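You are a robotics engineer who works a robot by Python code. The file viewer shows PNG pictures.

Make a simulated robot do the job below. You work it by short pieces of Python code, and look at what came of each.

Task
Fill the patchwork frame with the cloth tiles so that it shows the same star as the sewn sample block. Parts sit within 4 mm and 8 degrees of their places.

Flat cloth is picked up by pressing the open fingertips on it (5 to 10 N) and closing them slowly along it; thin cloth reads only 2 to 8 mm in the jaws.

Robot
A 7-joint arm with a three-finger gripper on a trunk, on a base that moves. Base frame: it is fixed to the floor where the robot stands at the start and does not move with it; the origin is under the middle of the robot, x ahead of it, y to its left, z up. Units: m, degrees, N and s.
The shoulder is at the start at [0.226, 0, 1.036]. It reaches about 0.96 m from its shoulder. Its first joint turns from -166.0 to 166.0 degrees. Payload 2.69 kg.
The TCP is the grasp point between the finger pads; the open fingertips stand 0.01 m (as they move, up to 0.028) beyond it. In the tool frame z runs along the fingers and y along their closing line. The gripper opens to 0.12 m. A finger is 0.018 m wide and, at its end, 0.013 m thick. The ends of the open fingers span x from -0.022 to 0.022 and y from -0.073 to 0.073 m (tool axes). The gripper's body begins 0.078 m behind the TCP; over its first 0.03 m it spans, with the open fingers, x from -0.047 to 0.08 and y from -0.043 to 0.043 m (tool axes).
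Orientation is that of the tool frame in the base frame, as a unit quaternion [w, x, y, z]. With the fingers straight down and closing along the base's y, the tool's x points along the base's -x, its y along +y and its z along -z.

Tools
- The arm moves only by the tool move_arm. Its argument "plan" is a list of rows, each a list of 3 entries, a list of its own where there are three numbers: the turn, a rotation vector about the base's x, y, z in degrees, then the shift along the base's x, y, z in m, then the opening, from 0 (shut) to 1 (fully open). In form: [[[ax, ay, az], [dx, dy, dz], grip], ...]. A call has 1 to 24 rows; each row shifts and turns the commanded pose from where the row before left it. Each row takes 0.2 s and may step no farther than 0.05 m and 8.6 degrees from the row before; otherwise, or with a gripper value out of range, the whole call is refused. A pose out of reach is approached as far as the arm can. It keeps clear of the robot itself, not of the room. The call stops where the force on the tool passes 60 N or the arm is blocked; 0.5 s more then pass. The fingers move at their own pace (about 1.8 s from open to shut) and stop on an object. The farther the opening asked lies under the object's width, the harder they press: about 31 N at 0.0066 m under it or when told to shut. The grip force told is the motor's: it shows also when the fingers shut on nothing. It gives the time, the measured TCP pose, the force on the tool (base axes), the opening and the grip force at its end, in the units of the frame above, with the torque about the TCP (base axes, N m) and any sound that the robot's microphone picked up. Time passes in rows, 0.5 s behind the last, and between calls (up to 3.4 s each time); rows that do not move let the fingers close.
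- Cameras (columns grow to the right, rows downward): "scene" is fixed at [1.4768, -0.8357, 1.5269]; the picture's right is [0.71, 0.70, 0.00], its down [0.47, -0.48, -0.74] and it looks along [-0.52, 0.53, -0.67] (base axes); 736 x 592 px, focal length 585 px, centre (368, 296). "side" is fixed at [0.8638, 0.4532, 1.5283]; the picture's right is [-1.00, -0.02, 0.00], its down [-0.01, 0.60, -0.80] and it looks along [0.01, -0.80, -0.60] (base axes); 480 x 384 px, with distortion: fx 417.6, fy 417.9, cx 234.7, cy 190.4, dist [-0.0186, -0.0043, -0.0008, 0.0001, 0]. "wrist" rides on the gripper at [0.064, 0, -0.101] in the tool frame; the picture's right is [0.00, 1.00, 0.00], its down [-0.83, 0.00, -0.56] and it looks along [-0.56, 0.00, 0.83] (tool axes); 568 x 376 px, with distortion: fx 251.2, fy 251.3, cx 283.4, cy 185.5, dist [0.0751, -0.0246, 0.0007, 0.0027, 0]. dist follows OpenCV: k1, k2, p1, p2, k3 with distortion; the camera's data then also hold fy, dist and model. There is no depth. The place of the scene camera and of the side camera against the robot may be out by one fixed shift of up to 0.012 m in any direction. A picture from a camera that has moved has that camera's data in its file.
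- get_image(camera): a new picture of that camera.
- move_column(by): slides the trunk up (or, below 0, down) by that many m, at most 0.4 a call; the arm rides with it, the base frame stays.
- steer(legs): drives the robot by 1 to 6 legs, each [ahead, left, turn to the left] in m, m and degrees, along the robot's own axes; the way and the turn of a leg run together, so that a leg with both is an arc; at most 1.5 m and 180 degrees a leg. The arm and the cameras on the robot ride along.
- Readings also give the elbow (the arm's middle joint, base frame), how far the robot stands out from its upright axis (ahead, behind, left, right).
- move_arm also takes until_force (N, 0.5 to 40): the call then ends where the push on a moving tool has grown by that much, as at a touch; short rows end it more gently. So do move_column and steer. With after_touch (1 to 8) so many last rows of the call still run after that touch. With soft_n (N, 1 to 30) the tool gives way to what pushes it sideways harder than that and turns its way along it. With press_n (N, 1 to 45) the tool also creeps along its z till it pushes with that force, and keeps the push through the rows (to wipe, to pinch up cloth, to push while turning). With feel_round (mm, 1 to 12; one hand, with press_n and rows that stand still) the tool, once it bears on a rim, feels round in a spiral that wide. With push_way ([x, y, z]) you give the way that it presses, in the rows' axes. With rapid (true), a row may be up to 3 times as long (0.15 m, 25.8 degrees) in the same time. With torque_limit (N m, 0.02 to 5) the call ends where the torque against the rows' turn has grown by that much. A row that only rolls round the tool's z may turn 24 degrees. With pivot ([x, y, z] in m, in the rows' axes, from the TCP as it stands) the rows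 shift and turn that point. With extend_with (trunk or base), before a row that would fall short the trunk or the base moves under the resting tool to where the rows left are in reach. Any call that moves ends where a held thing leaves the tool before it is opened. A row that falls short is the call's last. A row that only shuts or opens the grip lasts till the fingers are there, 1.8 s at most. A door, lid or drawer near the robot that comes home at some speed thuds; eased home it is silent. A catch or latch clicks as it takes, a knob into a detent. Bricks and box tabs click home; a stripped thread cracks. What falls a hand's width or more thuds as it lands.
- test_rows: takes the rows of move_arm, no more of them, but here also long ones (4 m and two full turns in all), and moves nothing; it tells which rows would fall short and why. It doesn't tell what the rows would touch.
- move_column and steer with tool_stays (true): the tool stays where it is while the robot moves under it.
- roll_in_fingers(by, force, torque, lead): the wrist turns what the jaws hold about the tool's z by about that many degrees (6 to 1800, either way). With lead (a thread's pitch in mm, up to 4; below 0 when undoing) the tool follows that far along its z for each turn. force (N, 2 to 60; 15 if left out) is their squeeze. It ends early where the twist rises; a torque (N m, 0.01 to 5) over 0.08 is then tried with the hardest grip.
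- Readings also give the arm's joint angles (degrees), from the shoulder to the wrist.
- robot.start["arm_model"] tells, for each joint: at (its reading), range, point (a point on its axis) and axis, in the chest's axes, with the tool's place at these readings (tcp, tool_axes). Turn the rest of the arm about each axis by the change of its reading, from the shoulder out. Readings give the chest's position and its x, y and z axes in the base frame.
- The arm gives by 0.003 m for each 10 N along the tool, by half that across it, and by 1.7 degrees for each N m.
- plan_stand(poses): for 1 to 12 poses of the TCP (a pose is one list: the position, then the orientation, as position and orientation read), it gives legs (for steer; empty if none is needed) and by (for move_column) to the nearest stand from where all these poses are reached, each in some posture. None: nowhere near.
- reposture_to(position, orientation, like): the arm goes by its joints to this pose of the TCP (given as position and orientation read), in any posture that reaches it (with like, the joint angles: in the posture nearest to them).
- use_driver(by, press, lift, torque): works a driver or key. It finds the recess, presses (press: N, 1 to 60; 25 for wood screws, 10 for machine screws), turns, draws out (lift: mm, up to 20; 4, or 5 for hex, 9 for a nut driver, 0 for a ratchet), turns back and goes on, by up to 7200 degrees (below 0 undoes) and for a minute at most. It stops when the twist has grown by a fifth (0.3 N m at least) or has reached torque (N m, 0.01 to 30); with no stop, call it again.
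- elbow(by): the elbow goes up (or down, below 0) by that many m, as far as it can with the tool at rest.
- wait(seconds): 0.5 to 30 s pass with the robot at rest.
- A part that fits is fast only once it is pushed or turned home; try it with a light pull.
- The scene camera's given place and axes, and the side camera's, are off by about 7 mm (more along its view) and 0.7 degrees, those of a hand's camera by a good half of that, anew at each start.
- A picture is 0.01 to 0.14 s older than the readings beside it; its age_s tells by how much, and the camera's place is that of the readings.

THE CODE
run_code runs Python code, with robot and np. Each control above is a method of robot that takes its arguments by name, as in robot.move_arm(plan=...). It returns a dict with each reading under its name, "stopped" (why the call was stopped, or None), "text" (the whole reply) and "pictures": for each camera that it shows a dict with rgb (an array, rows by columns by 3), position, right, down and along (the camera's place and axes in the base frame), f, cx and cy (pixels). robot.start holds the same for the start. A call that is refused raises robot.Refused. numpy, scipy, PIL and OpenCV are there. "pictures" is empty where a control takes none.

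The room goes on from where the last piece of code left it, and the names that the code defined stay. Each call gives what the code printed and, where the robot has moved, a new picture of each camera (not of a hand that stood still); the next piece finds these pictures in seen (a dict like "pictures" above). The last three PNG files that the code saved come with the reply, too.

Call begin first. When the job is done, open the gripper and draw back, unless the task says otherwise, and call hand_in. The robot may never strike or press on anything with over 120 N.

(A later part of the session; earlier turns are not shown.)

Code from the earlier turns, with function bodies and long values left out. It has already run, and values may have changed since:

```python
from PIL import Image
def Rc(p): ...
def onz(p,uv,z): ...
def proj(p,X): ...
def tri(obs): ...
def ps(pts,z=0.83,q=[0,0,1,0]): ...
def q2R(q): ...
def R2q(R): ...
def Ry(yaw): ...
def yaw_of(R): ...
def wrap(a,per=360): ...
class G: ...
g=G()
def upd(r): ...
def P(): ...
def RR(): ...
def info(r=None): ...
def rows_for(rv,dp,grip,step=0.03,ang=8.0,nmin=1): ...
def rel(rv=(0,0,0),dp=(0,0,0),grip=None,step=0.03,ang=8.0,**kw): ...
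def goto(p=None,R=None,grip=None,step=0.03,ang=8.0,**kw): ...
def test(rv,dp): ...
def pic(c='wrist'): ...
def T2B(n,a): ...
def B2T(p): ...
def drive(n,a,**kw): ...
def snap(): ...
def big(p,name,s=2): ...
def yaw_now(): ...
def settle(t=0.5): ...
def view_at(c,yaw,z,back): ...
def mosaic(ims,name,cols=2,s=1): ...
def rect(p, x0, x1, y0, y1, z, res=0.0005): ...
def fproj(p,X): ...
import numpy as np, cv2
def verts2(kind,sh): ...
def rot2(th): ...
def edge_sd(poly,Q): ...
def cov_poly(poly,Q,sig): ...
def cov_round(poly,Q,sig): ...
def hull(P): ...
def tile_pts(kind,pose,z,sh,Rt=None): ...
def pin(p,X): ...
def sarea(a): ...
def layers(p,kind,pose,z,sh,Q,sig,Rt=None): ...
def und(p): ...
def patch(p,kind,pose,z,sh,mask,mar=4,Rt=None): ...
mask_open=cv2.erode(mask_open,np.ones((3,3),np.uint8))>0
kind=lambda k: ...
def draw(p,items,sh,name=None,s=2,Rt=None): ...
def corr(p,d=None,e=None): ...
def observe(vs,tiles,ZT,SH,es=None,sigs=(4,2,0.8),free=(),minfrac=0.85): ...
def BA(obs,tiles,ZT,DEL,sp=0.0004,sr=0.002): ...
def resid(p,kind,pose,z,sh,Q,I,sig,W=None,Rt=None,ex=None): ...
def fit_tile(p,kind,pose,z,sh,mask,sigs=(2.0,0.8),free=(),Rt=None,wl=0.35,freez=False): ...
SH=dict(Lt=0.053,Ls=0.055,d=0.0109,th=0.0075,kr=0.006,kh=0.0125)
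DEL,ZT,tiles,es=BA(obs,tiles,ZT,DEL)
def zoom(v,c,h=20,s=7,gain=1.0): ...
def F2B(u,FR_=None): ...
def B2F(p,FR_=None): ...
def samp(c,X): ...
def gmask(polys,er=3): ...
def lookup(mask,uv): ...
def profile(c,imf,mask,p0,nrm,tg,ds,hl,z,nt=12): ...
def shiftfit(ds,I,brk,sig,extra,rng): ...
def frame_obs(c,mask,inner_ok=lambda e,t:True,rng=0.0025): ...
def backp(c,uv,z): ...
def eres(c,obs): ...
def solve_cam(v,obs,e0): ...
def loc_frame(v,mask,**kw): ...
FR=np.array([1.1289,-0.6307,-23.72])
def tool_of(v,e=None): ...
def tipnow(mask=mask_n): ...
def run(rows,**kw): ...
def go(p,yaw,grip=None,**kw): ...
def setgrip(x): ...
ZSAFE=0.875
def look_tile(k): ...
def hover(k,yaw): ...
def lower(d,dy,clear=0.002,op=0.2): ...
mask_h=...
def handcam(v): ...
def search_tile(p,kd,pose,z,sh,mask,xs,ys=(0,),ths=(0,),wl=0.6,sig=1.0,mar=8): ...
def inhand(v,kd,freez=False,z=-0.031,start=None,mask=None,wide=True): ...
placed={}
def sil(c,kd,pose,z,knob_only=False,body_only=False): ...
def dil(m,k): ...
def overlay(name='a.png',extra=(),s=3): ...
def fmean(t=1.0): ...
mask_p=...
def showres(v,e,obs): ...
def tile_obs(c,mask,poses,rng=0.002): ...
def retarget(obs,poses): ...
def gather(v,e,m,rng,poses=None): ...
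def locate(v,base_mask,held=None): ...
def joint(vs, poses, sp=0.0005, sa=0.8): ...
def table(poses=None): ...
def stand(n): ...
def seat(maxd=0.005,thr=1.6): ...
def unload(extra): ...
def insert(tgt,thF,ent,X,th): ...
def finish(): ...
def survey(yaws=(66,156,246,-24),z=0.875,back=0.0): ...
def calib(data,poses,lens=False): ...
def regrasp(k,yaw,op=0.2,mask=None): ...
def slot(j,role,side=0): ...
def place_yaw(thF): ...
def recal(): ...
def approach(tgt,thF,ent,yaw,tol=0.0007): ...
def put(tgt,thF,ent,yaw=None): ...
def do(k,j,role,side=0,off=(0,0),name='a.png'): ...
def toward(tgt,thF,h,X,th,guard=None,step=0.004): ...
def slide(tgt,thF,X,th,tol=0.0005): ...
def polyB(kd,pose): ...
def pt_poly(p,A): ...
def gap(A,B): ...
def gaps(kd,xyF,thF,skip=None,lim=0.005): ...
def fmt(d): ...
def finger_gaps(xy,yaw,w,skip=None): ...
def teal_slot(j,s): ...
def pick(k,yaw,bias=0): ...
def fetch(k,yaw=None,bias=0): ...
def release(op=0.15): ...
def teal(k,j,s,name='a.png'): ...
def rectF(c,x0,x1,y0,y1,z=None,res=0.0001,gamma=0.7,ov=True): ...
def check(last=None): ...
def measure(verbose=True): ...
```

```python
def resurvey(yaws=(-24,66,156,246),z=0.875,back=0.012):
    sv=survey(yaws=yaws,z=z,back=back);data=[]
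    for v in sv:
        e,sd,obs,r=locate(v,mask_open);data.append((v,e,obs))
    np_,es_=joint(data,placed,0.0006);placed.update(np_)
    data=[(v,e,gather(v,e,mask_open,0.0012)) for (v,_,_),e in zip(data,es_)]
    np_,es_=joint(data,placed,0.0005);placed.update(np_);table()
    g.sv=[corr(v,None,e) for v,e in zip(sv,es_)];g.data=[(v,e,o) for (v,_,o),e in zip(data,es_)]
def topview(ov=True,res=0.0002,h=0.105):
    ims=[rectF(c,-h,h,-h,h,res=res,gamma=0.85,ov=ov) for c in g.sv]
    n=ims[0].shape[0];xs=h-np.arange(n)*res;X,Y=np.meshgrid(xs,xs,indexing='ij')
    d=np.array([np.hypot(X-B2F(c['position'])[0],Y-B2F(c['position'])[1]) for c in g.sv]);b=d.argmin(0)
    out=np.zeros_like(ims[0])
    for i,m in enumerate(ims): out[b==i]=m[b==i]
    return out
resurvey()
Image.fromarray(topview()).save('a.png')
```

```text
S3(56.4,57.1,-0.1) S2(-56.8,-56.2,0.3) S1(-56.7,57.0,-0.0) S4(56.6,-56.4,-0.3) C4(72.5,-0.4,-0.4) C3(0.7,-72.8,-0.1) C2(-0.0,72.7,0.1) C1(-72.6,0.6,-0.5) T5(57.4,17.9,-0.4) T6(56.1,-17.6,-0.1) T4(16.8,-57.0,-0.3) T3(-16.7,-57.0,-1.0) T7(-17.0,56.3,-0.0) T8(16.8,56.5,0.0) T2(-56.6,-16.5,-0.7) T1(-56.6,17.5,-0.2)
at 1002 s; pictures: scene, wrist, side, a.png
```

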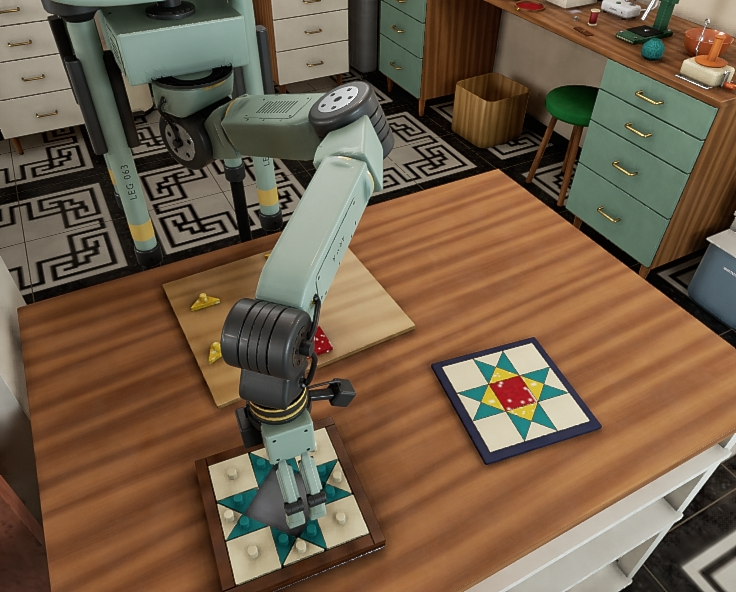

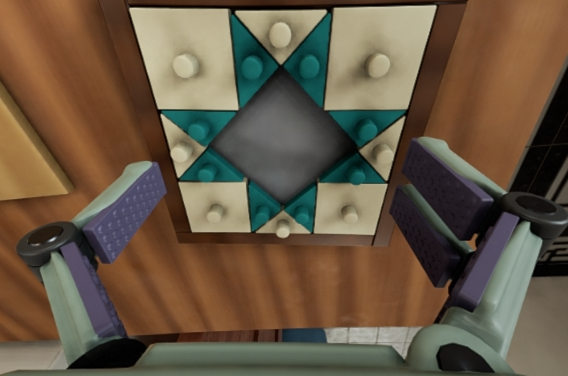

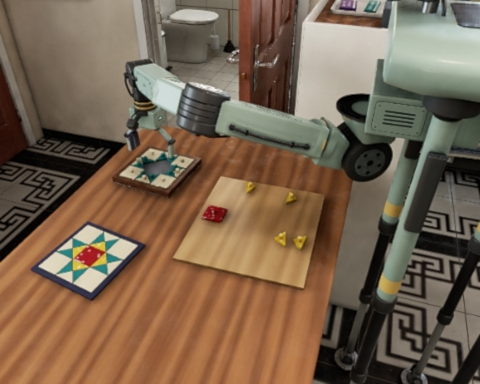

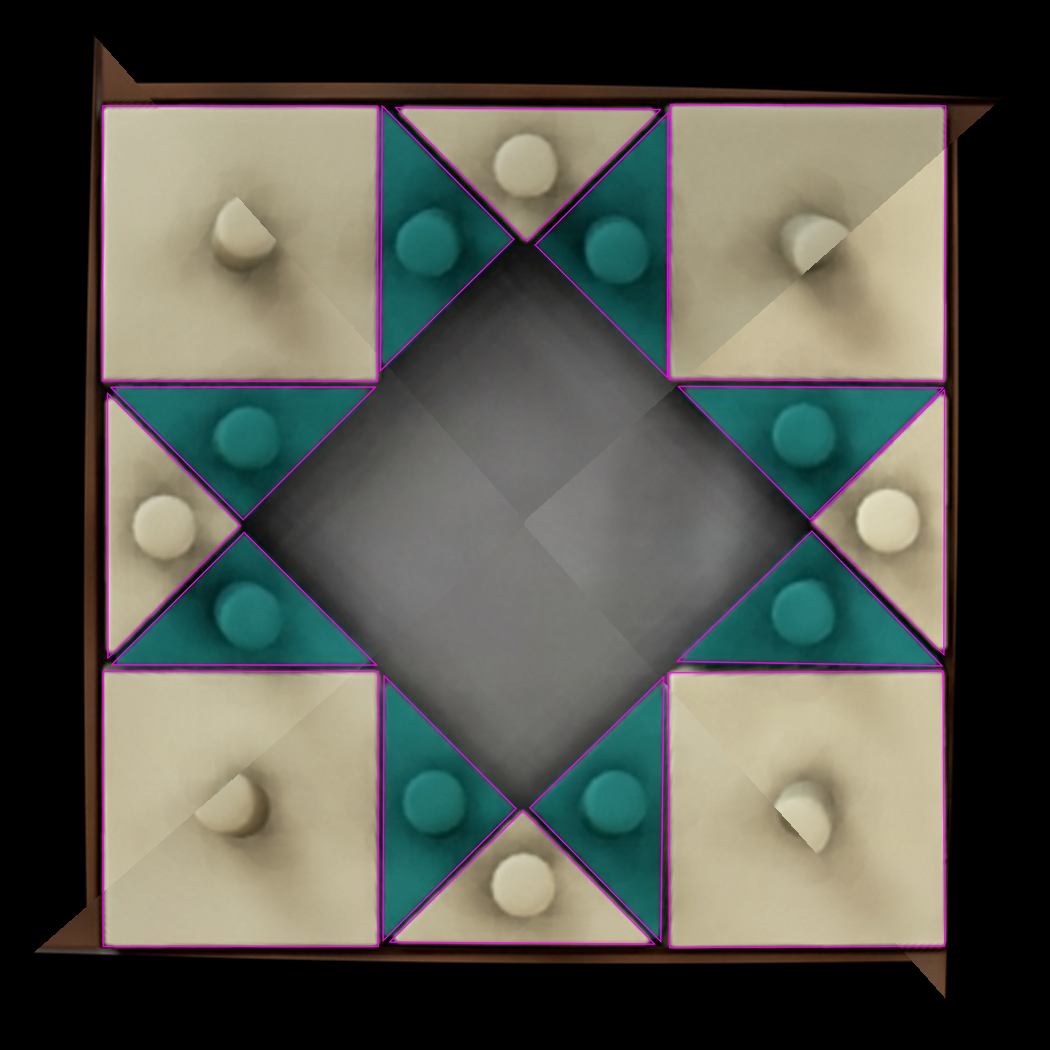

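```python
def yellow_slot(j):
    u=rot2(90*j)@[1,0];w=rot2(90*j)@[0,1];thF=wrap(90*j)
    ts=[B2F(t) for k,t in placed.items() if k[0]=='T' and B2F(t)@u>0.045]
    lat=np.mean([t@w for t in ts])
    for xa in np.arange(0.0410,0.038,-0.0001):
        if min(gaps('t',xa*u+lat*w,thF).values())>=0.0006: break
    return xa*u+lat*w,thF,-0.0032*u
for j in range(4):
    tgt,thF,ent=yellow_slot(j);print(j,(tgt*1e3).round(1),fmt(gaps('t',tgt,thF)),fmt(gaps('t',tgt+ent,thF)),fmt(finger_gaps(F2B(tgt),thF+90+FR[2],0.018)))
def yellow(k,j,name='a.png',far=None):
    tgt,thF,ent=yellow_slot(j)
    print('target',(tgt*1e3).round(1),thF,'gaps',fmt(gaps('t',tgt,thF)),'entry',fmt(gaps('t',tgt+ent,thF)))
    if far is None: fetch(k)
    else:
        stand(far);pick(k,(tiles[k][2]+90+60)%360-60);stand(-0.22)
    yput(j,name)
def yput(j,name='a.png'):
    tgt,thF,ent=yellow_slot(j)
    h=g.held;yaw=thF+FR[2]-h['pose'][2]
    fg=finger_gaps(F2B(tgt)-rot2(yaw)@h['pose'][:2],yaw,0.018);print(' finger gaps',fmt(fg))
    if min(list(fg.values())+[1])<0.0005: raise RuntimeError('fingers too near a knob')
    M=put(tgt,thF,ent);Image.fromarray(M).save(name)
fetch('Y2');mosaic([g.pre,g.post],'b.png')
```

```text
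0 [40.9  0.2] {'S3': 2.9, 'S4': 2.4, 'C4': 0.6, 'T5': 2.1, 'T6': 1.2, 'T4': 4.8, 'T8': 4.0} {'S3': 3.6, 'S4': 3.4, 'C4': 3.6, 'T5': 4.3, 'T6': 3.4, 'T4': 4.4, 'T8': 3.4} {'C4': 3.6, 'T5': 2.7, 'T6': 2.7}
1 [-0.1 40.8] {'S3': 2.5, 'S1': 2.6, 'C2': 0.7, 'T5': 4.6, 'T7': 0.8, 'T8': 1.0, 'T1': 3.8} {'S3': 3.8, 'S1': 3.8, 'C2': 3.9, 'T7': 3.1, 'T8': 3.2, 'T1': 3.8} {'C2': 3.9, 'T7': 1.9, 'T8': 1.9}
2 [-40.8   0.5] {'S2': 2.5, 'S1': 2.4, 'C1': 0.6, 'T7': 3.4, 'T2': 1.0, 'T1': 1.0} {'S2': 3.7, 'S1': 3.5, 'C1': 3.8, 'T3': 4.4, 'T7': 3.0, 'T2': 3.3, 'T1': 3.3} {'C1': 3.8, 'T2': 2.0, 'T1': 2.0}
3 [  0. -41.] {'S2': 2.9, 'S4': 2.7, 'C3': 0.9, 'T6': 3.5, 'T4': 1.0, 'T3': 0.7, 'T2': 4.5} {'S2': 3.4, 'S4': 3.3, 'C3': 3.9, 'T6': 3.4, 'T4': 3.3, 'T3': 2.9, 'T2': 3.8} {'C3': 3.8, 'T4': 1.8, 'T3': 1.8}
note: off by [ 1.  -2.1  5.5]
Y2 fit-map [-0.5  2.3 -1.4] rms 6.4 frac 1.01 move [-2.3  2.4] -1.6
 pre [  8.3   0.9 -83.3] dz 0.9 rms 5.9;Traceback (most recent call last):
  File "code59", line 24, in <module>
    fetch('Y2');mosaic([g.pre,g.post],'b.png')
    ~~~~~^^^^^^
  File "code49", line 60, in fetch
    pick(k,yaw,bias)
    ~~~~^^^^^^^^^^^^
  File "code49", line 46, in pick
    if np.linalg.norm(ex)>0.006 or abs(ey)>8: raise RuntimeError('odd fit')
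                                              ^^^^^^^^^^^^^^^^^^^^^^^^^^^^^
RuntimeError: odd fit
at 1016 s; pictures: scene, wrist, side
```

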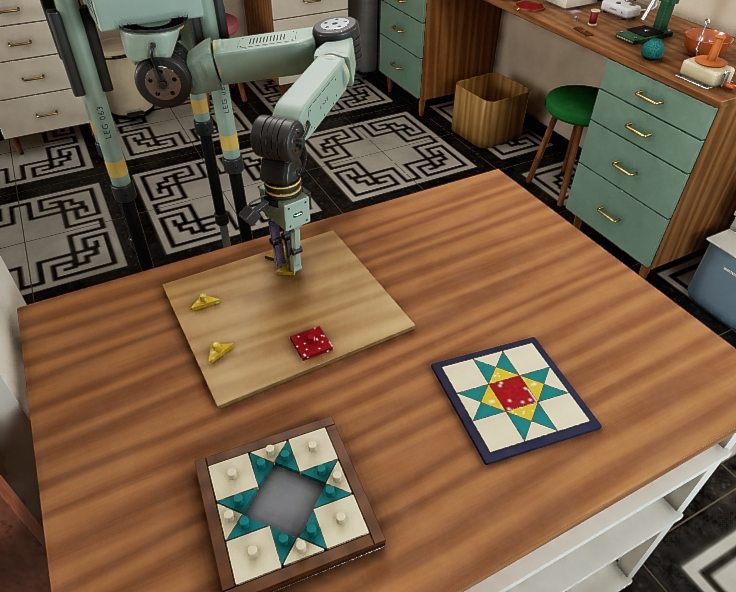

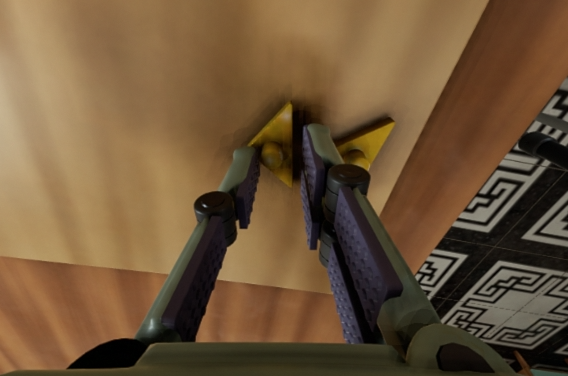

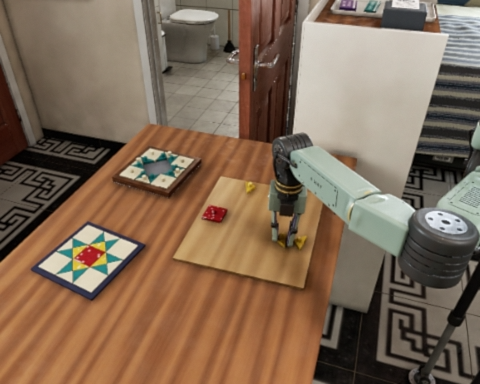

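```python
settle();info();print(g.est)
v=snap();hc=handcam(v)
res=search_tile(hc,'t',[0,0,-90],-0.031,SH,mask_p,np.arange(-9,9.1,1)*1e-3,np.arange(-6,6.1,1)*1e-3,wl=0.25,mar=14)
for c_,q in res[:5]: print(round(c_,4),q*[1e3,1e3,1])
o=fit_tile(hc,'t',res[0][1],-0.031,SH,mask_p,sigs=(0.9,0.7),wl=0.25);print(o['pose']*[1e3,1e3,1],o['rms'])
im=draw(hc,[('t',o['pose'],-0.031)],SH,s=4)[4*95:4*235,4*213:4*353]
mosaic([g.ih,im,cv2.resize(g.hv[2*85:2*225,2*213:2*353],(560,560))],'a.png',cols=3)
```

```text
p [0.762, -0.3118, 0.8277] yaw 83.0 z [ 0.015 -0.016 -1.   ] F [0.1, -0.4, -1.2] w 0.0241 0.0 J [-71.0, 97.7, 90.7, 119.3, 84.1, 84.4, 31.9] base [0.1183, -0.197, -16.9] chz 1.0393
[ 0.76174508 -0.31197093  0.82861058]
0.1377 [ -6.  -5. -90.]
0.1397 [ -7.  -5. -90.]
0.1404 [ -5.  -5. -90.]
0.1469 [ -8.  -5. -90.]
0.1514 [ -6.  -4. -90.]
[ -5.48447276  -4.56724154 -88.99291547] 4.242941702237976
at 1016 s; pictures: scene, wrist, side, a.png
```

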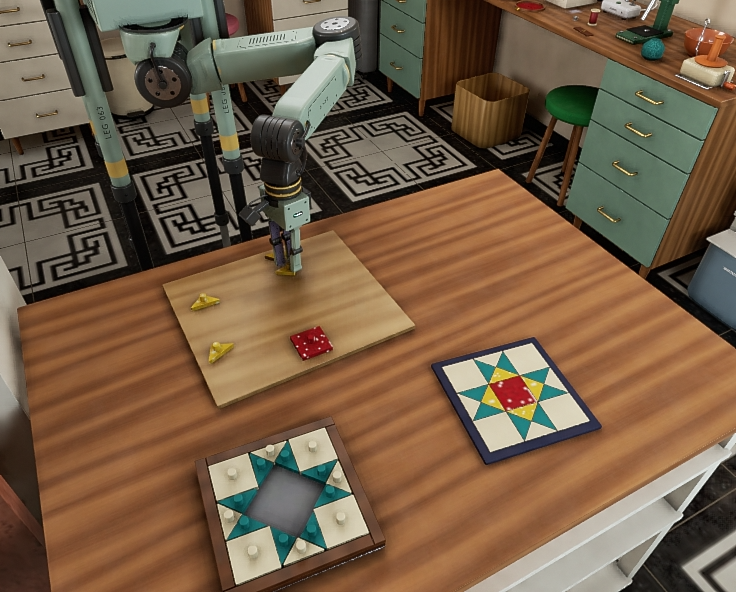

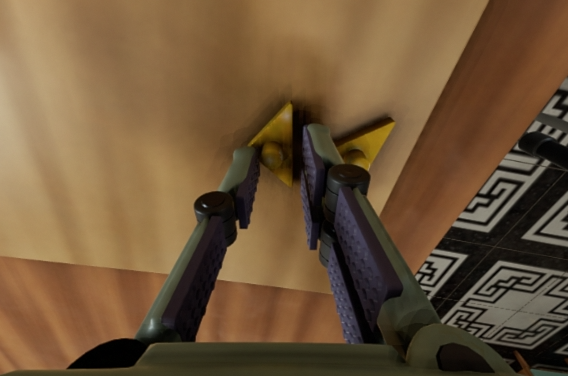

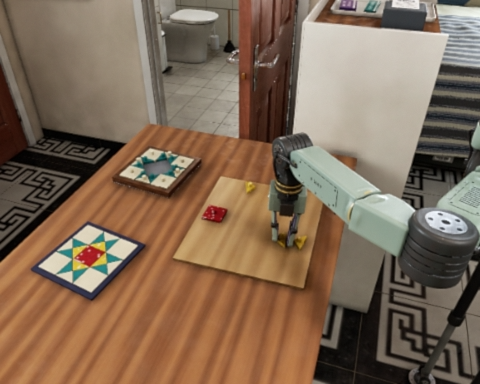

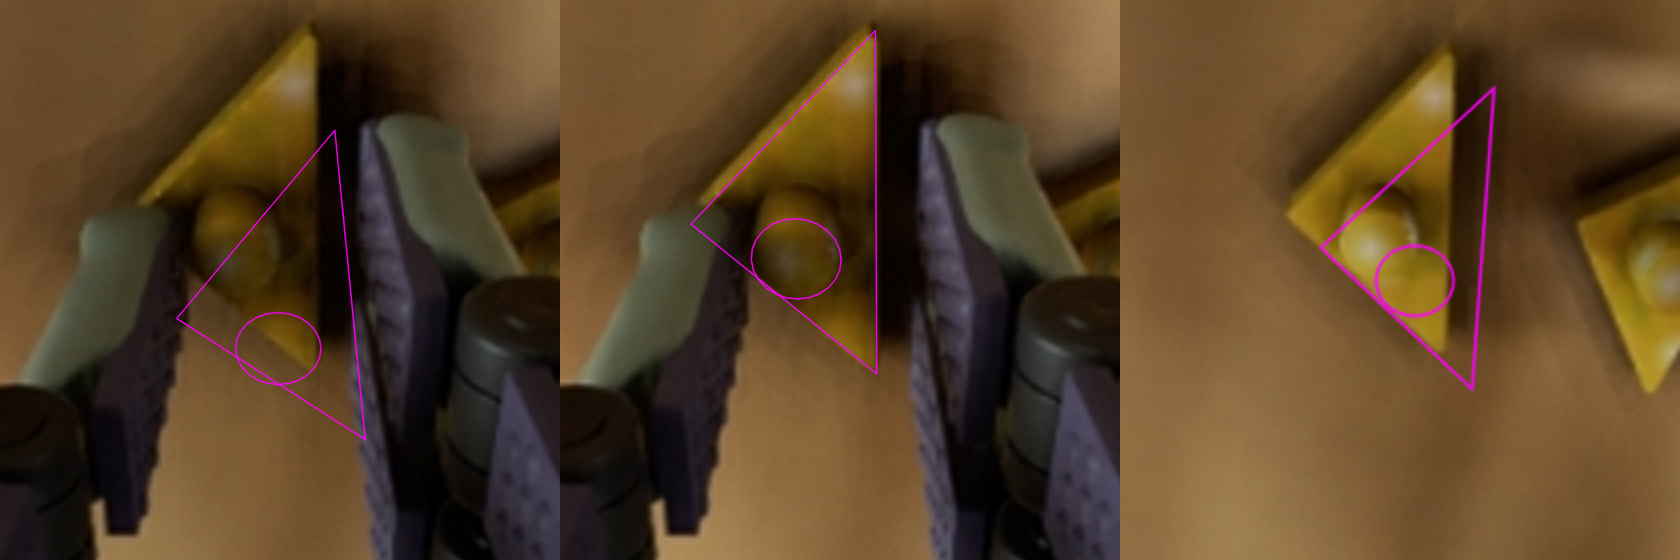

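```python
def level(thr=0.004):
    z=RR()[:,2];ax=np.cross(z,[0,0,-1.])
    if np.linalg.norm(ax)>thr:
        rel(np.degrees(ax),(0,0,0));settle();print(' levelled from',z[:2].round(4),'to',RR()[:2,2].round(4))
def look_tile(k):
    level();settle();v=snap();c=corr(v)
    st=search_tile(c,kind(k),tiles[k],ZT,SH,mask_open,np.arange(-9,9.1,1.5)*1e-3,np.arange(-9,9.1,1.5)*1e-3,wl=0.25,sig=1.5,mar=18)[0][1]
    o=fit_tile(c,kind(k),st,ZT,SH,mask_open,sigs=(1.5,0.8),wl=0.25)
    return v,c,o
def inhand(v,kd,freez=False,z=-0.031,start=None,mask=None,wide=True):
    hc=handcam(v);mask=mask_h if mask is None else mask
    st=np.array(start if start is not None else [0,0.0,-90],float)
    if wide: st=search_tile(hc,kd,st,z,SH,mask,np.arange(-4.9,5.1,0.7)*1e-3,np.array([-2.4,-1.2,0,1.2,2.4] if mask is mask_p else [0.2,0.9])*1e-3,wl=g.wl)[0][1]
    o=fit_tile(hc,kd,st,z,SH,mask,sigs=(0.9,0.7),freez=freez,wl=g.wl)
    g.ih=draw(hc,[(kd,o['pose'],o['z'])],SH,s=4)[4*95:4*235,4*213:4*353]
    return o
g.wl=0.3
rel(dp=(0,0,0.016),step=0.004);rel(dp=(0,0,ZSAFE-g.est[2]));setgrip(1.0)
level();go([0.745,-0.40,0.90],70);level();settle();info()
v=snap();c=corr(v);its=[]
for k in ('Y1','Y2','Y3','Y4'):
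    if patch(c,'t',tiles[k],ZT,SH,mask_open)[2]<0.8: print(k,'hidden');continue
    st=search_tile(c,'t',tiles[k],ZT,SH,mask_open,np.arange(-10,10.1,2)*1e-3,np.arange(-10,10.1,2)*1e-3,wl=0.25,sig=1.5,mar=15)[0][1]
    o=fit_tile(c,'t',st,ZT,SH,mask_open,sigs=(1.5,0.8),wl=0.25);print(k,((o['pose']-tiles[k])*[1e3,1e3,1]).round(1),o['rms']);its.append((k,o['pose']))
draw(c,[('t',p,ZT) for k,p in its],SH,'a.png')
```

```text
levelled from [ 0.0174 -0.0167] to [0.0002 0.0028]
 levelled from [-0.0034  0.0049] to [ 0.0039 -0.0021]
p [0.7454, -0.3988, 0.9] yaw 70.0 z [ 0.002 -0.003 -1.   ] F [0.3, -0.1, 0.6] w 0.1196 0.1 J [-58.5, 103.3, 83.3, 116.0, 75.2, 89.9, 34.6] base [0.1183, -0.197, -16.9] chz 1.0393
Y1 [ 0.9 -0.6  0.7] 4.21625483434116
Y2 [ 4.6 -4.9 -0.1] 4.158914616980138
Y3 hidden
Y4 hidden
at 1024 s; pictures: scene, wrist, side, a.png
```

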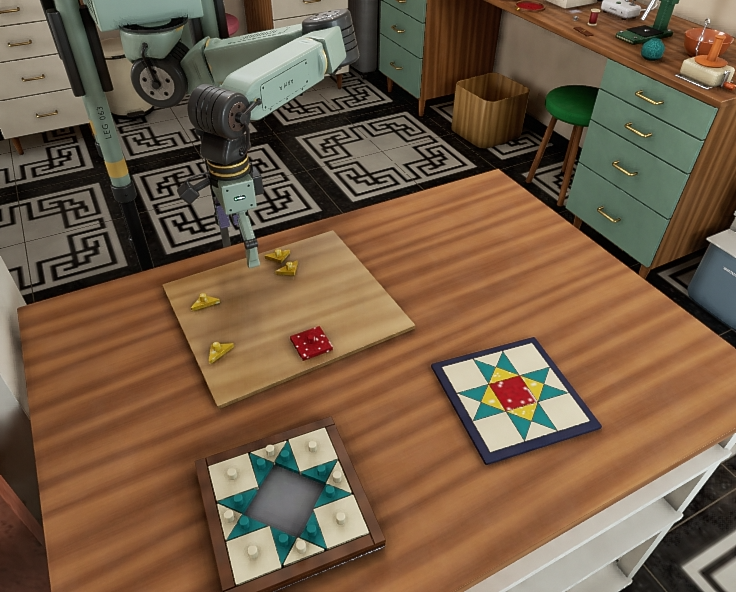

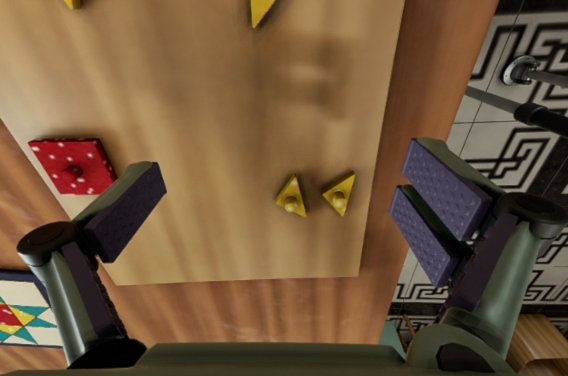

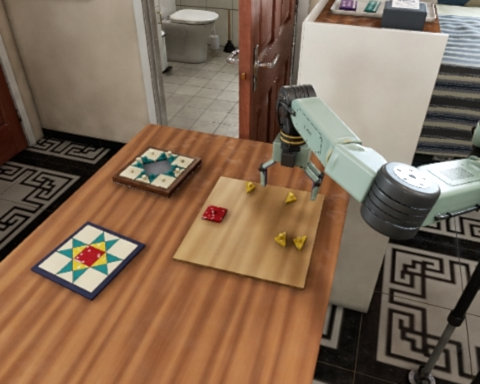

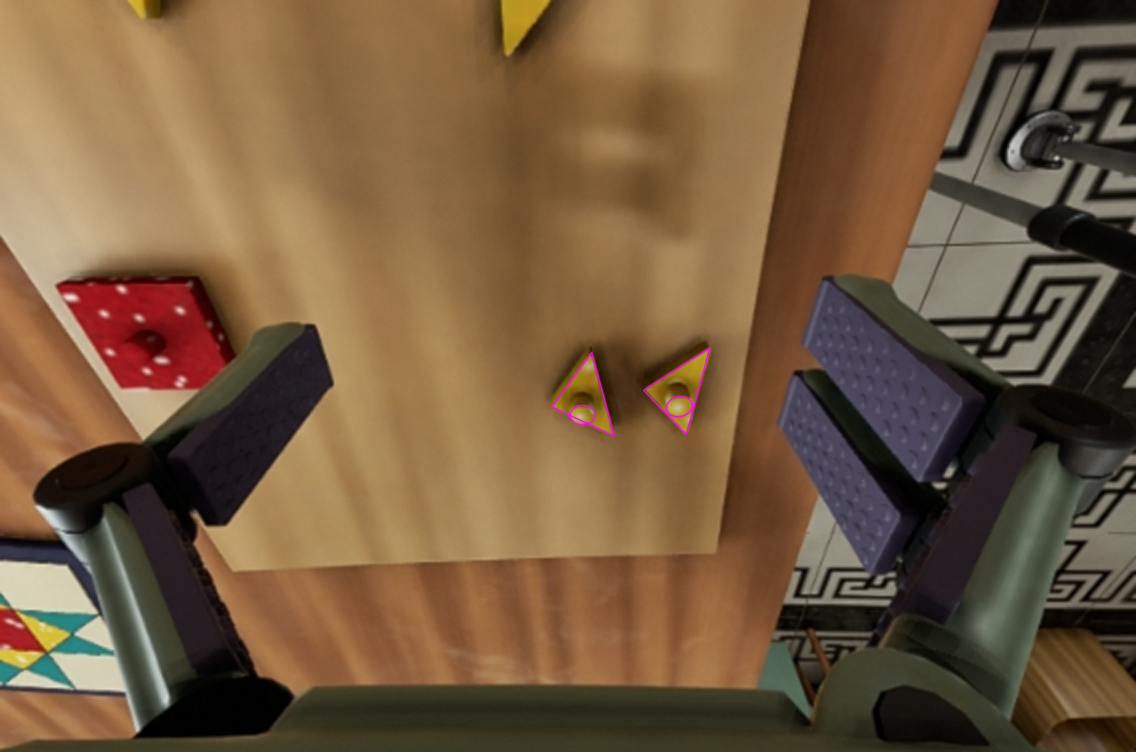

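```python
for k,p in its: tiles[k]=p
_ap=approach
def approach(tgt,thF,ent,yaw,tol=0.0007):
    h=g.held
    yaw2=yaw+wrap(thF+FR[2]-h['pose'][2]-yaw,90 if h['kd']=='s' else 360)
    go(np.r_[F2B(tgt+ent),ZSAFE],yaw2);settle();level(0.005)
    return _ap(tgt,thF,ent,yaw,tol)
fetch('Y2');mosaic([g.pre,g.post],'b.png')
```

```text
Y2 fit-map [-0.5  0.1 -0. ] rms 5.0 frac 1.02 move [-0.1  1.1] -0.2
 pre [  1.    1.  -89.8] dz 0.9 rms 4.4; pre [ -0.   0. -90.] dz 0.3 rms 4.4;
 held [  0.1    0.92 -88.39] z -31.5 rms 2.8 w 0.01 17.2
at 1039 s; pictures: scene, wrist, side, b.png
```

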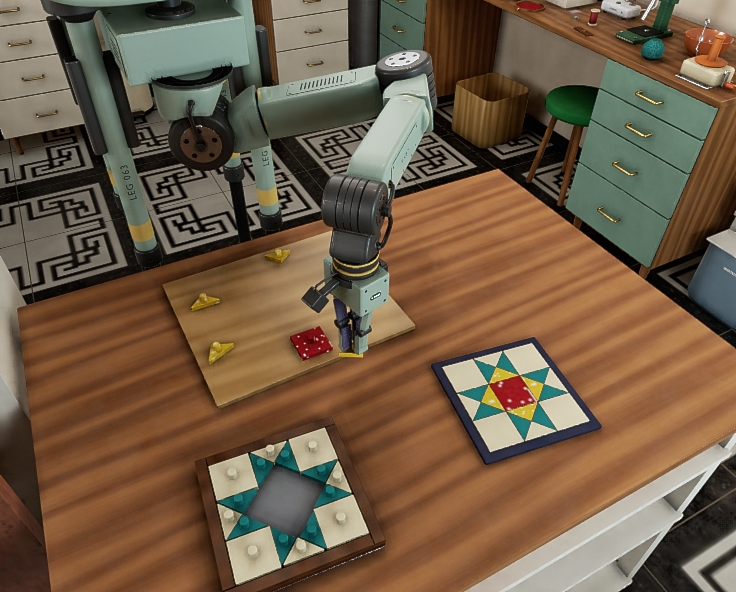

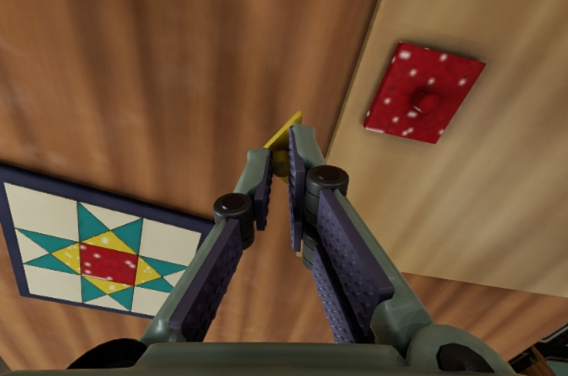

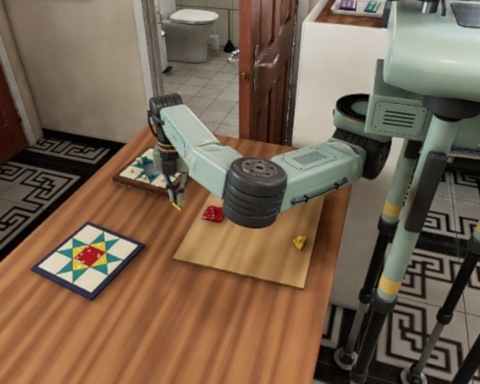

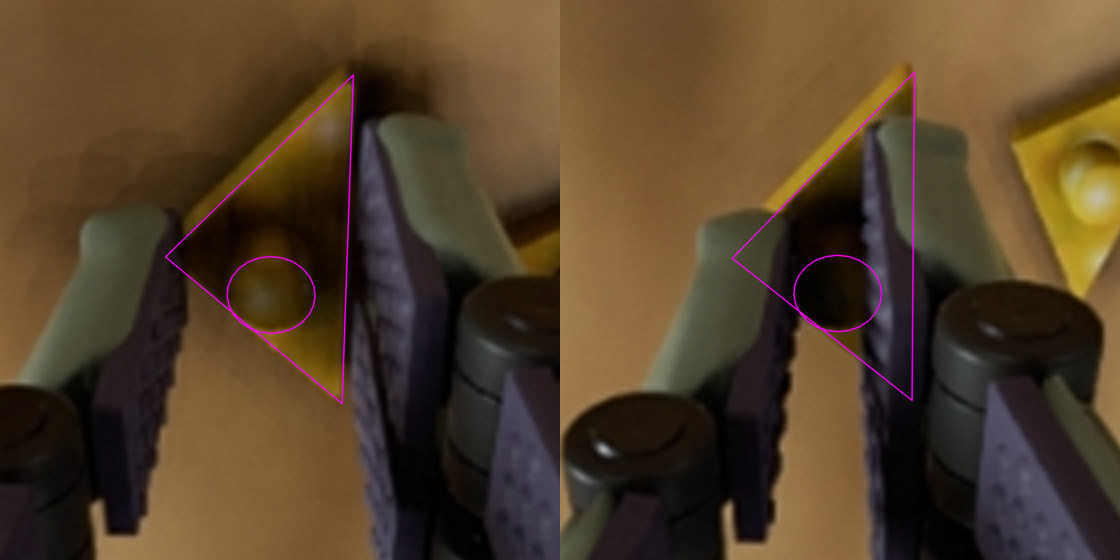

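```python
g.ok=False;yput(0);g.ok=g.held is None;info()
```

```text
finger gaps {'C4': 2.7, 'T5': 3.3, 'T6': 2.2}
 at 37.2 0.6 th 0.0 h 27.5 n 110 r 0.12 dh 0.2 -0.1 -0.2 F [0.1, 0.1, 0.3]
 at 37.5 0.5 th -0.1 h 12.9 n 107 r 0.13 dh 0.1 -0.1 -0.1 F [0.4, 0.1, -0.2]
 seated after 4.5 mm [ 0.4 -0.4  2.6]
 at 37.5 0.4 th -0.1 h -0.3 n 104 r 0.14 dh -0.1 -0.3 -1.0 F [0.3, -0.2, 3.6]
 recal dz -0.3 -> [37.5  0.2] th -0.1
 at 39.3 -0.7 th -0.1 h 0.2 n 103 r 0.12 dh 0.0 -0.1 -0.6 F [0.4, 0.0, 0.1]
 at 41.0 0.8 th -0.1 h 0.1 n 102 r 0.12 dh 0.1 -0.1 -0.4 F [0.2, 0.3, -0.2]
 seated after 0.5 mm [ 0.3 -0.9  2.9]
 at 41.5 0.6 th -0.1 h -0.0 n 98 r 0.11 dh 0.1 -0.1 -0.1 F [0.8, -0.6, 1.7]
 at 41.4 0.6 th -0.0 h -0.0 n 98 r 0.12 dh 0.2 -0.0 0.1 F [1.2, -0.2, 2.4]
 fingers to knobs {'C4': 2.3, 'T5': 2.7, 'T6': 2.8} sidestep 0.0
 check n 134 r 0.09 changed {'T3': 0.6} Y2(41.4,0.8,-0.2)
p [1.1666, -0.6483, 0.8582] yaw 64.6 z [ 0.002 -0.006 -1.   ] F [0.3, 0.2, -0.3] w 0.1201 0.1 J [-23.1, 98.0, 93.1, 67.2, 81.3, 89.9, 54.4] base [0.3884, -0.2862, -16.8] chz 1.0376
at 1075 s; pictures: scene, wrist, side, a.png
```

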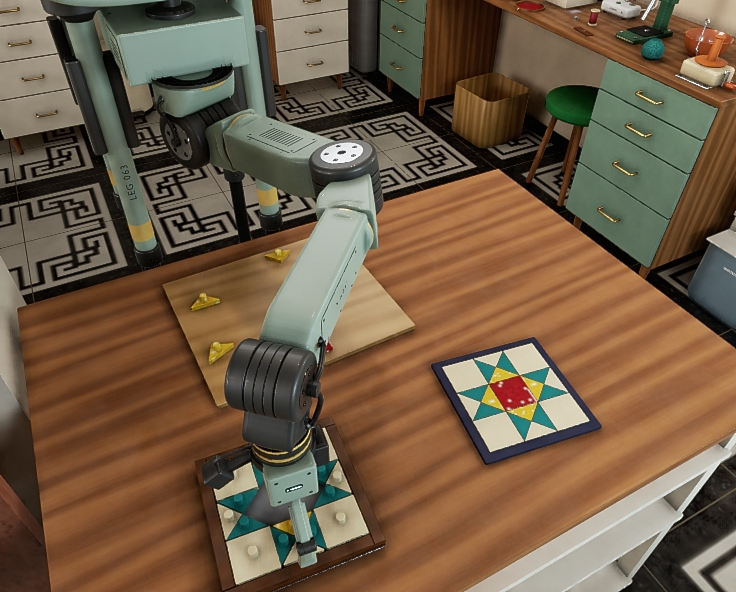

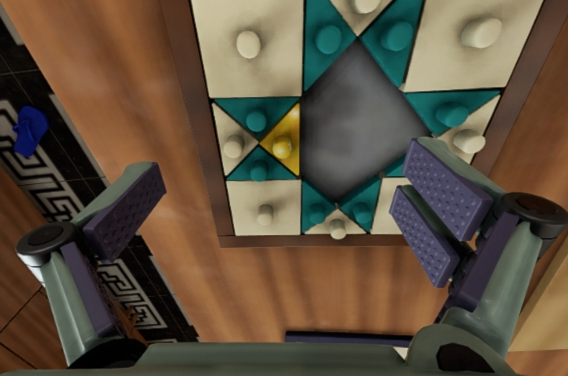

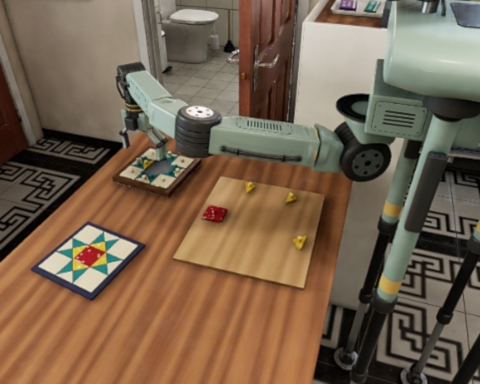

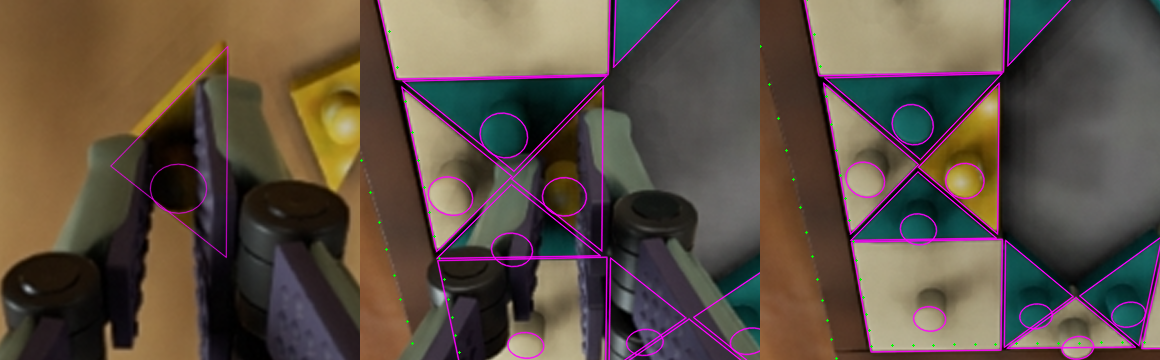

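```python
assert g.ok and g.held is None
g.ok=False;yellow('Y1',3);g.ok=g.held is None
```

```text
target [ -0.2 -41. ] -90.0 gaps {'S2': 2.8, 'S4': 2.9, 'C3': 1.1, 'T6': 3.7, 'T4': 1.2, 'T3': 1.1, 'T2': 4.4} entry {'S2': 3.2, 'S4': 3.5, 'C3': 3.9, 'T6': 3.7, 'T4': 3.5, 'T3': 3.4, 'T2': 3.7, 'Y2': 4.3}
 levelled from [ 0.0016 -0.0061] to [-0.0034 -0.0022]
Y1 fit-map [-1.4 -0.1 -0.5] rms 4.5 frac 1.01 move [-2.3 -0.7] -0.9
 pre [  1.1   1.2 -90.9] dz 0.0 rms 3.7; pre [  1.2   1.3 -90.6] dz 0.0 rms 3.9; pre [ -0.1   0.4 -90.6] dz -0.3 rms 4.1;
 held [ -0.45   0.7  -88.14] z -32.1 rms 2.7 w 0.0106 15.2
 finger gaps {'C3': 3.1, 'T4': 2.1, 'T3': 2.0}
 levelled from [0.0048 0.003 ] to [-0.0004 -0.002 ]
 at -0.5 -36.4 th -89.9 h 27.5 n 116 r 0.15 dh 0.1 -0.2 -0.4 F [-0.9, -0.6, 0.2]
 at 0.7 -37.4 th -90.0 h 24.8 n 113 r 0.10 dh 0.1 -0.1 -0.2 F [0.4, -0.3, 0.8]
 at -0.9 -38.1 th -90.1 h 12.0 n 115 r 0.13 dh 0.1 0.0 0.2 F [-0.7, -0.3, -0.5]
 at 0.0 -38.5 th -90.0 h 13.1 n 110 r 0.13 dh 0.0 -0.0 0.0 F [0.1, -0.8, -0.7]
 at 0.4 -37.5 th -90.0 h 13.0 n 113 r 0.14 dh 0.1 0.0 0.2 F [0.0, -0.1, -0.3]
 seated after 4.5 mm [ 0.2 -0.4  2.9]
 at 0.2 -37.7 th -90.1 h -0.4 n 110 r 0.12 dh -0.1 -0.2 -0.8 F [0.4, -0.6, 3.0]
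 recal dz -0.4 -> [ -0.  -37.7] th -90.1
 at -0.1 -39.2 th -90.1 h 1.2 n 110 r 0.14 dh 0.0 -0.1 -0.6 F [-0.4, 0.5, 0.2]
 at 0.1 -41.4 th -90.0 h 0.1 n 111 r 0.15 dh -0.1 -0.1 -0.5 F [0.6, -0.3, -0.9]
 seated after 1.0 mm [0.7 0.  2.4]
 at 0.0 -41.4 th -90.1 h -0.0 n 109 r 0.15 dh -0.1 -0.1 -0.6 F [0.5, -0.4, 3.5]
 fingers to knobs {'C3': 2.8, 'T4': 1.7, 'T3': 2.4} sidestep -0.2
 check n 136 r 0.16 changed {'T3': 0.4} Y1(0.2,-41.2,-0.3)
at 1138 s; pictures: scene, wrist, side, a.png
```

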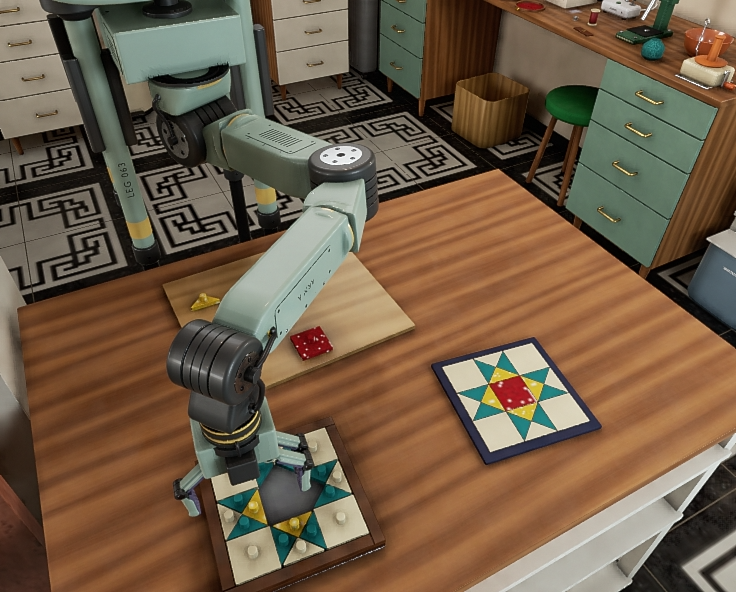

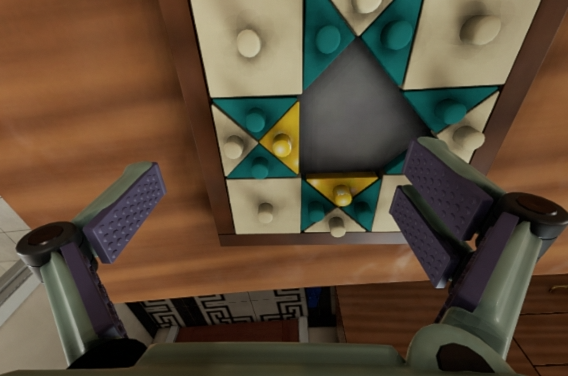

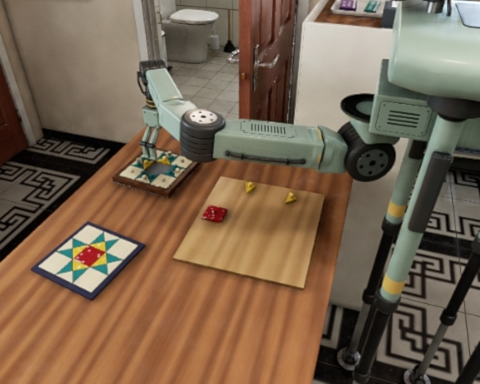

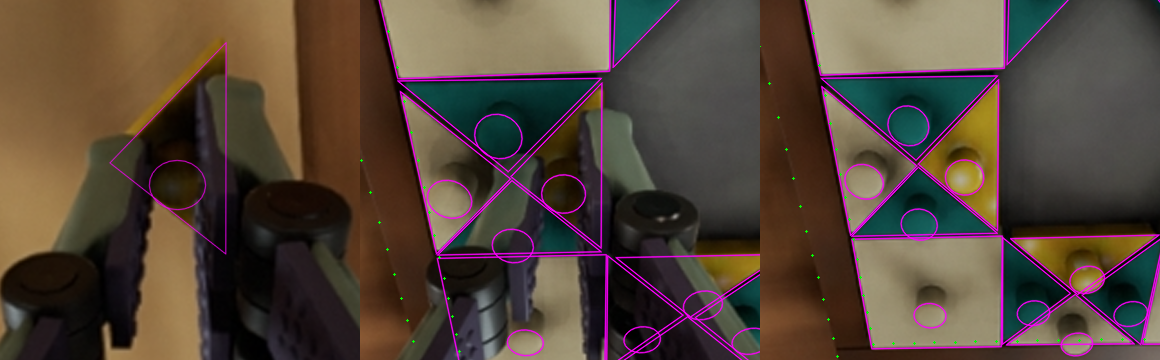

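```python
assert g.ok and g.held is None
g.ok=False;yellow('Y3',1,far=-0.56);g.ok=g.held is None;info()
```

```text
target [-0.1 40.8] 90.0 gaps {'S3': 2.4, 'S1': 2.6, 'C2': 0.7, 'T5': 4.7, 'T7': 0.7, 'T8': 1.0, 'T1': 3.8, 'Y2': 4.8} entry {'S3': 3.8, 'S1': 3.8, 'C2': 3.9, 'T7': 3.0, 'T8': 3.3, 'T1': 3.8, 'Y2': 4.0}
 levelled from [0.0021 0.0039] to [0.0021 0.0039]
Y3 fit-map [-0.6 -1.4  0.3] rms 4.7 frac 1.01 move [-3.3 -1.9] 0.1
 pre [ -2.3   0.6 -89.5] dz -0.3 rms 4.3; pre [  0.   0. -90.] dz 0.1 rms 4.6;
 held [  0.8    0.92 -89.21] z -31.7 rms 4.0 w 0.0103 19.8
 finger gaps {'C2': 2.9, 'T7': 2.9, 'T8': 0.9}
 at -0.1 38.3 th 90.2 h 27.7 n 126 r 0.12 dh 0.1 -0.2 -2.4 F [-0.1, 0.5, 0.3]
Traceback (most recent call last):
  File "code59", line 23, in yput
    M=put(tgt,thF,ent);Image.fromarray(M).save(name)
  File "code46", line 22, in put
    X,th=approach(tgt,thF,ent,yaw);X,th=insert(tgt,thF,ent,X,th)
         ~~~~~~~~^^^^^^^^^^^^^^^^^
  File "code62", line 8, in approach
    return _ap(tgt,thF,ent,yaw,tol)
  File "code46", line 9, in approach
    else: raise RuntimeError('in-hand pose changed')
          ^^^^^^^^^^^^^^^^^^^^^^^^^^^^^^^^^^^^^^^^^^
RuntimeError: in-hand pose changed
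at 1171 s; pictures: scene, wrist, side
```

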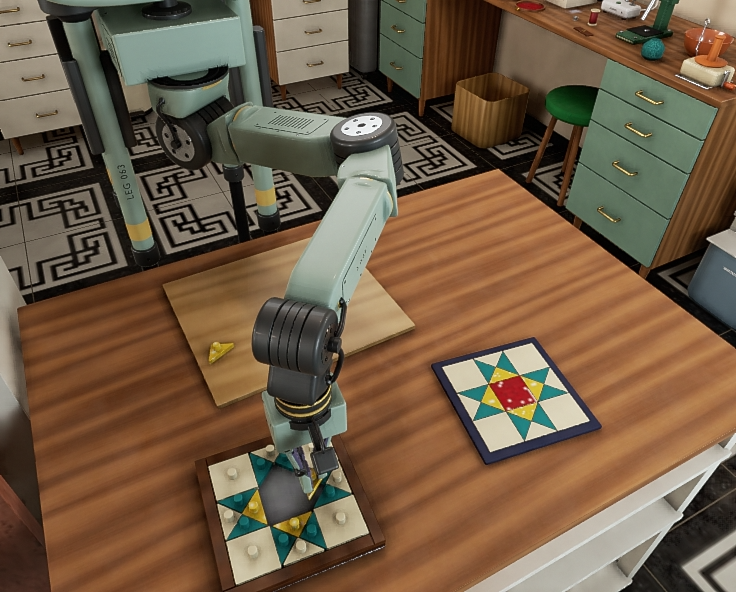

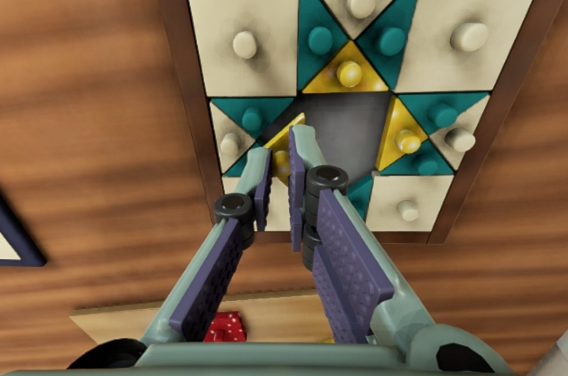

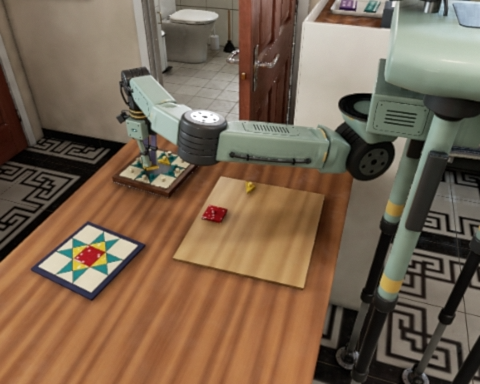

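```python
ims=[g.post]
for x in (g.vheld,g.m['v']):
    for wl in (0.3,0.7):
        g.wl=wl
        for t0 in (-88,-92):
            o=inhand(x,'t',z=g.held['z'],start=[0.0008,0.0008,t0],wide=False);print(wl,t0,(o['pose']*[1e3,1e3,1]).round(2),round(o['rms'],2))
    ims.append(g.ih)
g.wl=0.3
raw_=[cv2.resize(x['rgb'][95:235,213:353],None,fx=4,fy=4,interpolation=cv2.INTER_CUBIC) for x in (g.vpre,g.vheld,g.m['v'])]
mosaic(ims+raw_,'a.png',cols=3)
```

```text
0.3 -88 [  0.78   0.85 -89.08] 4.01
0.3 -92 [  0.59   0.86 -92.04] 4.03
0.7 -88 [  0.95   1.06 -89.01] 5.71
0.7 -92 [  0.61   1.08 -92.18] 5.22
0.3 -88 [  1.14   0.66 -90.07] 6.64
0.3 -92 [  0.69   0.8  -92.22] 6.23
0.7 -88 [  0.9    0.85 -91.3 ] 7.84
0.7 -92 [  0.67   0.85 -92.37] 7.67
at 1171 s; pictures: a.png
```

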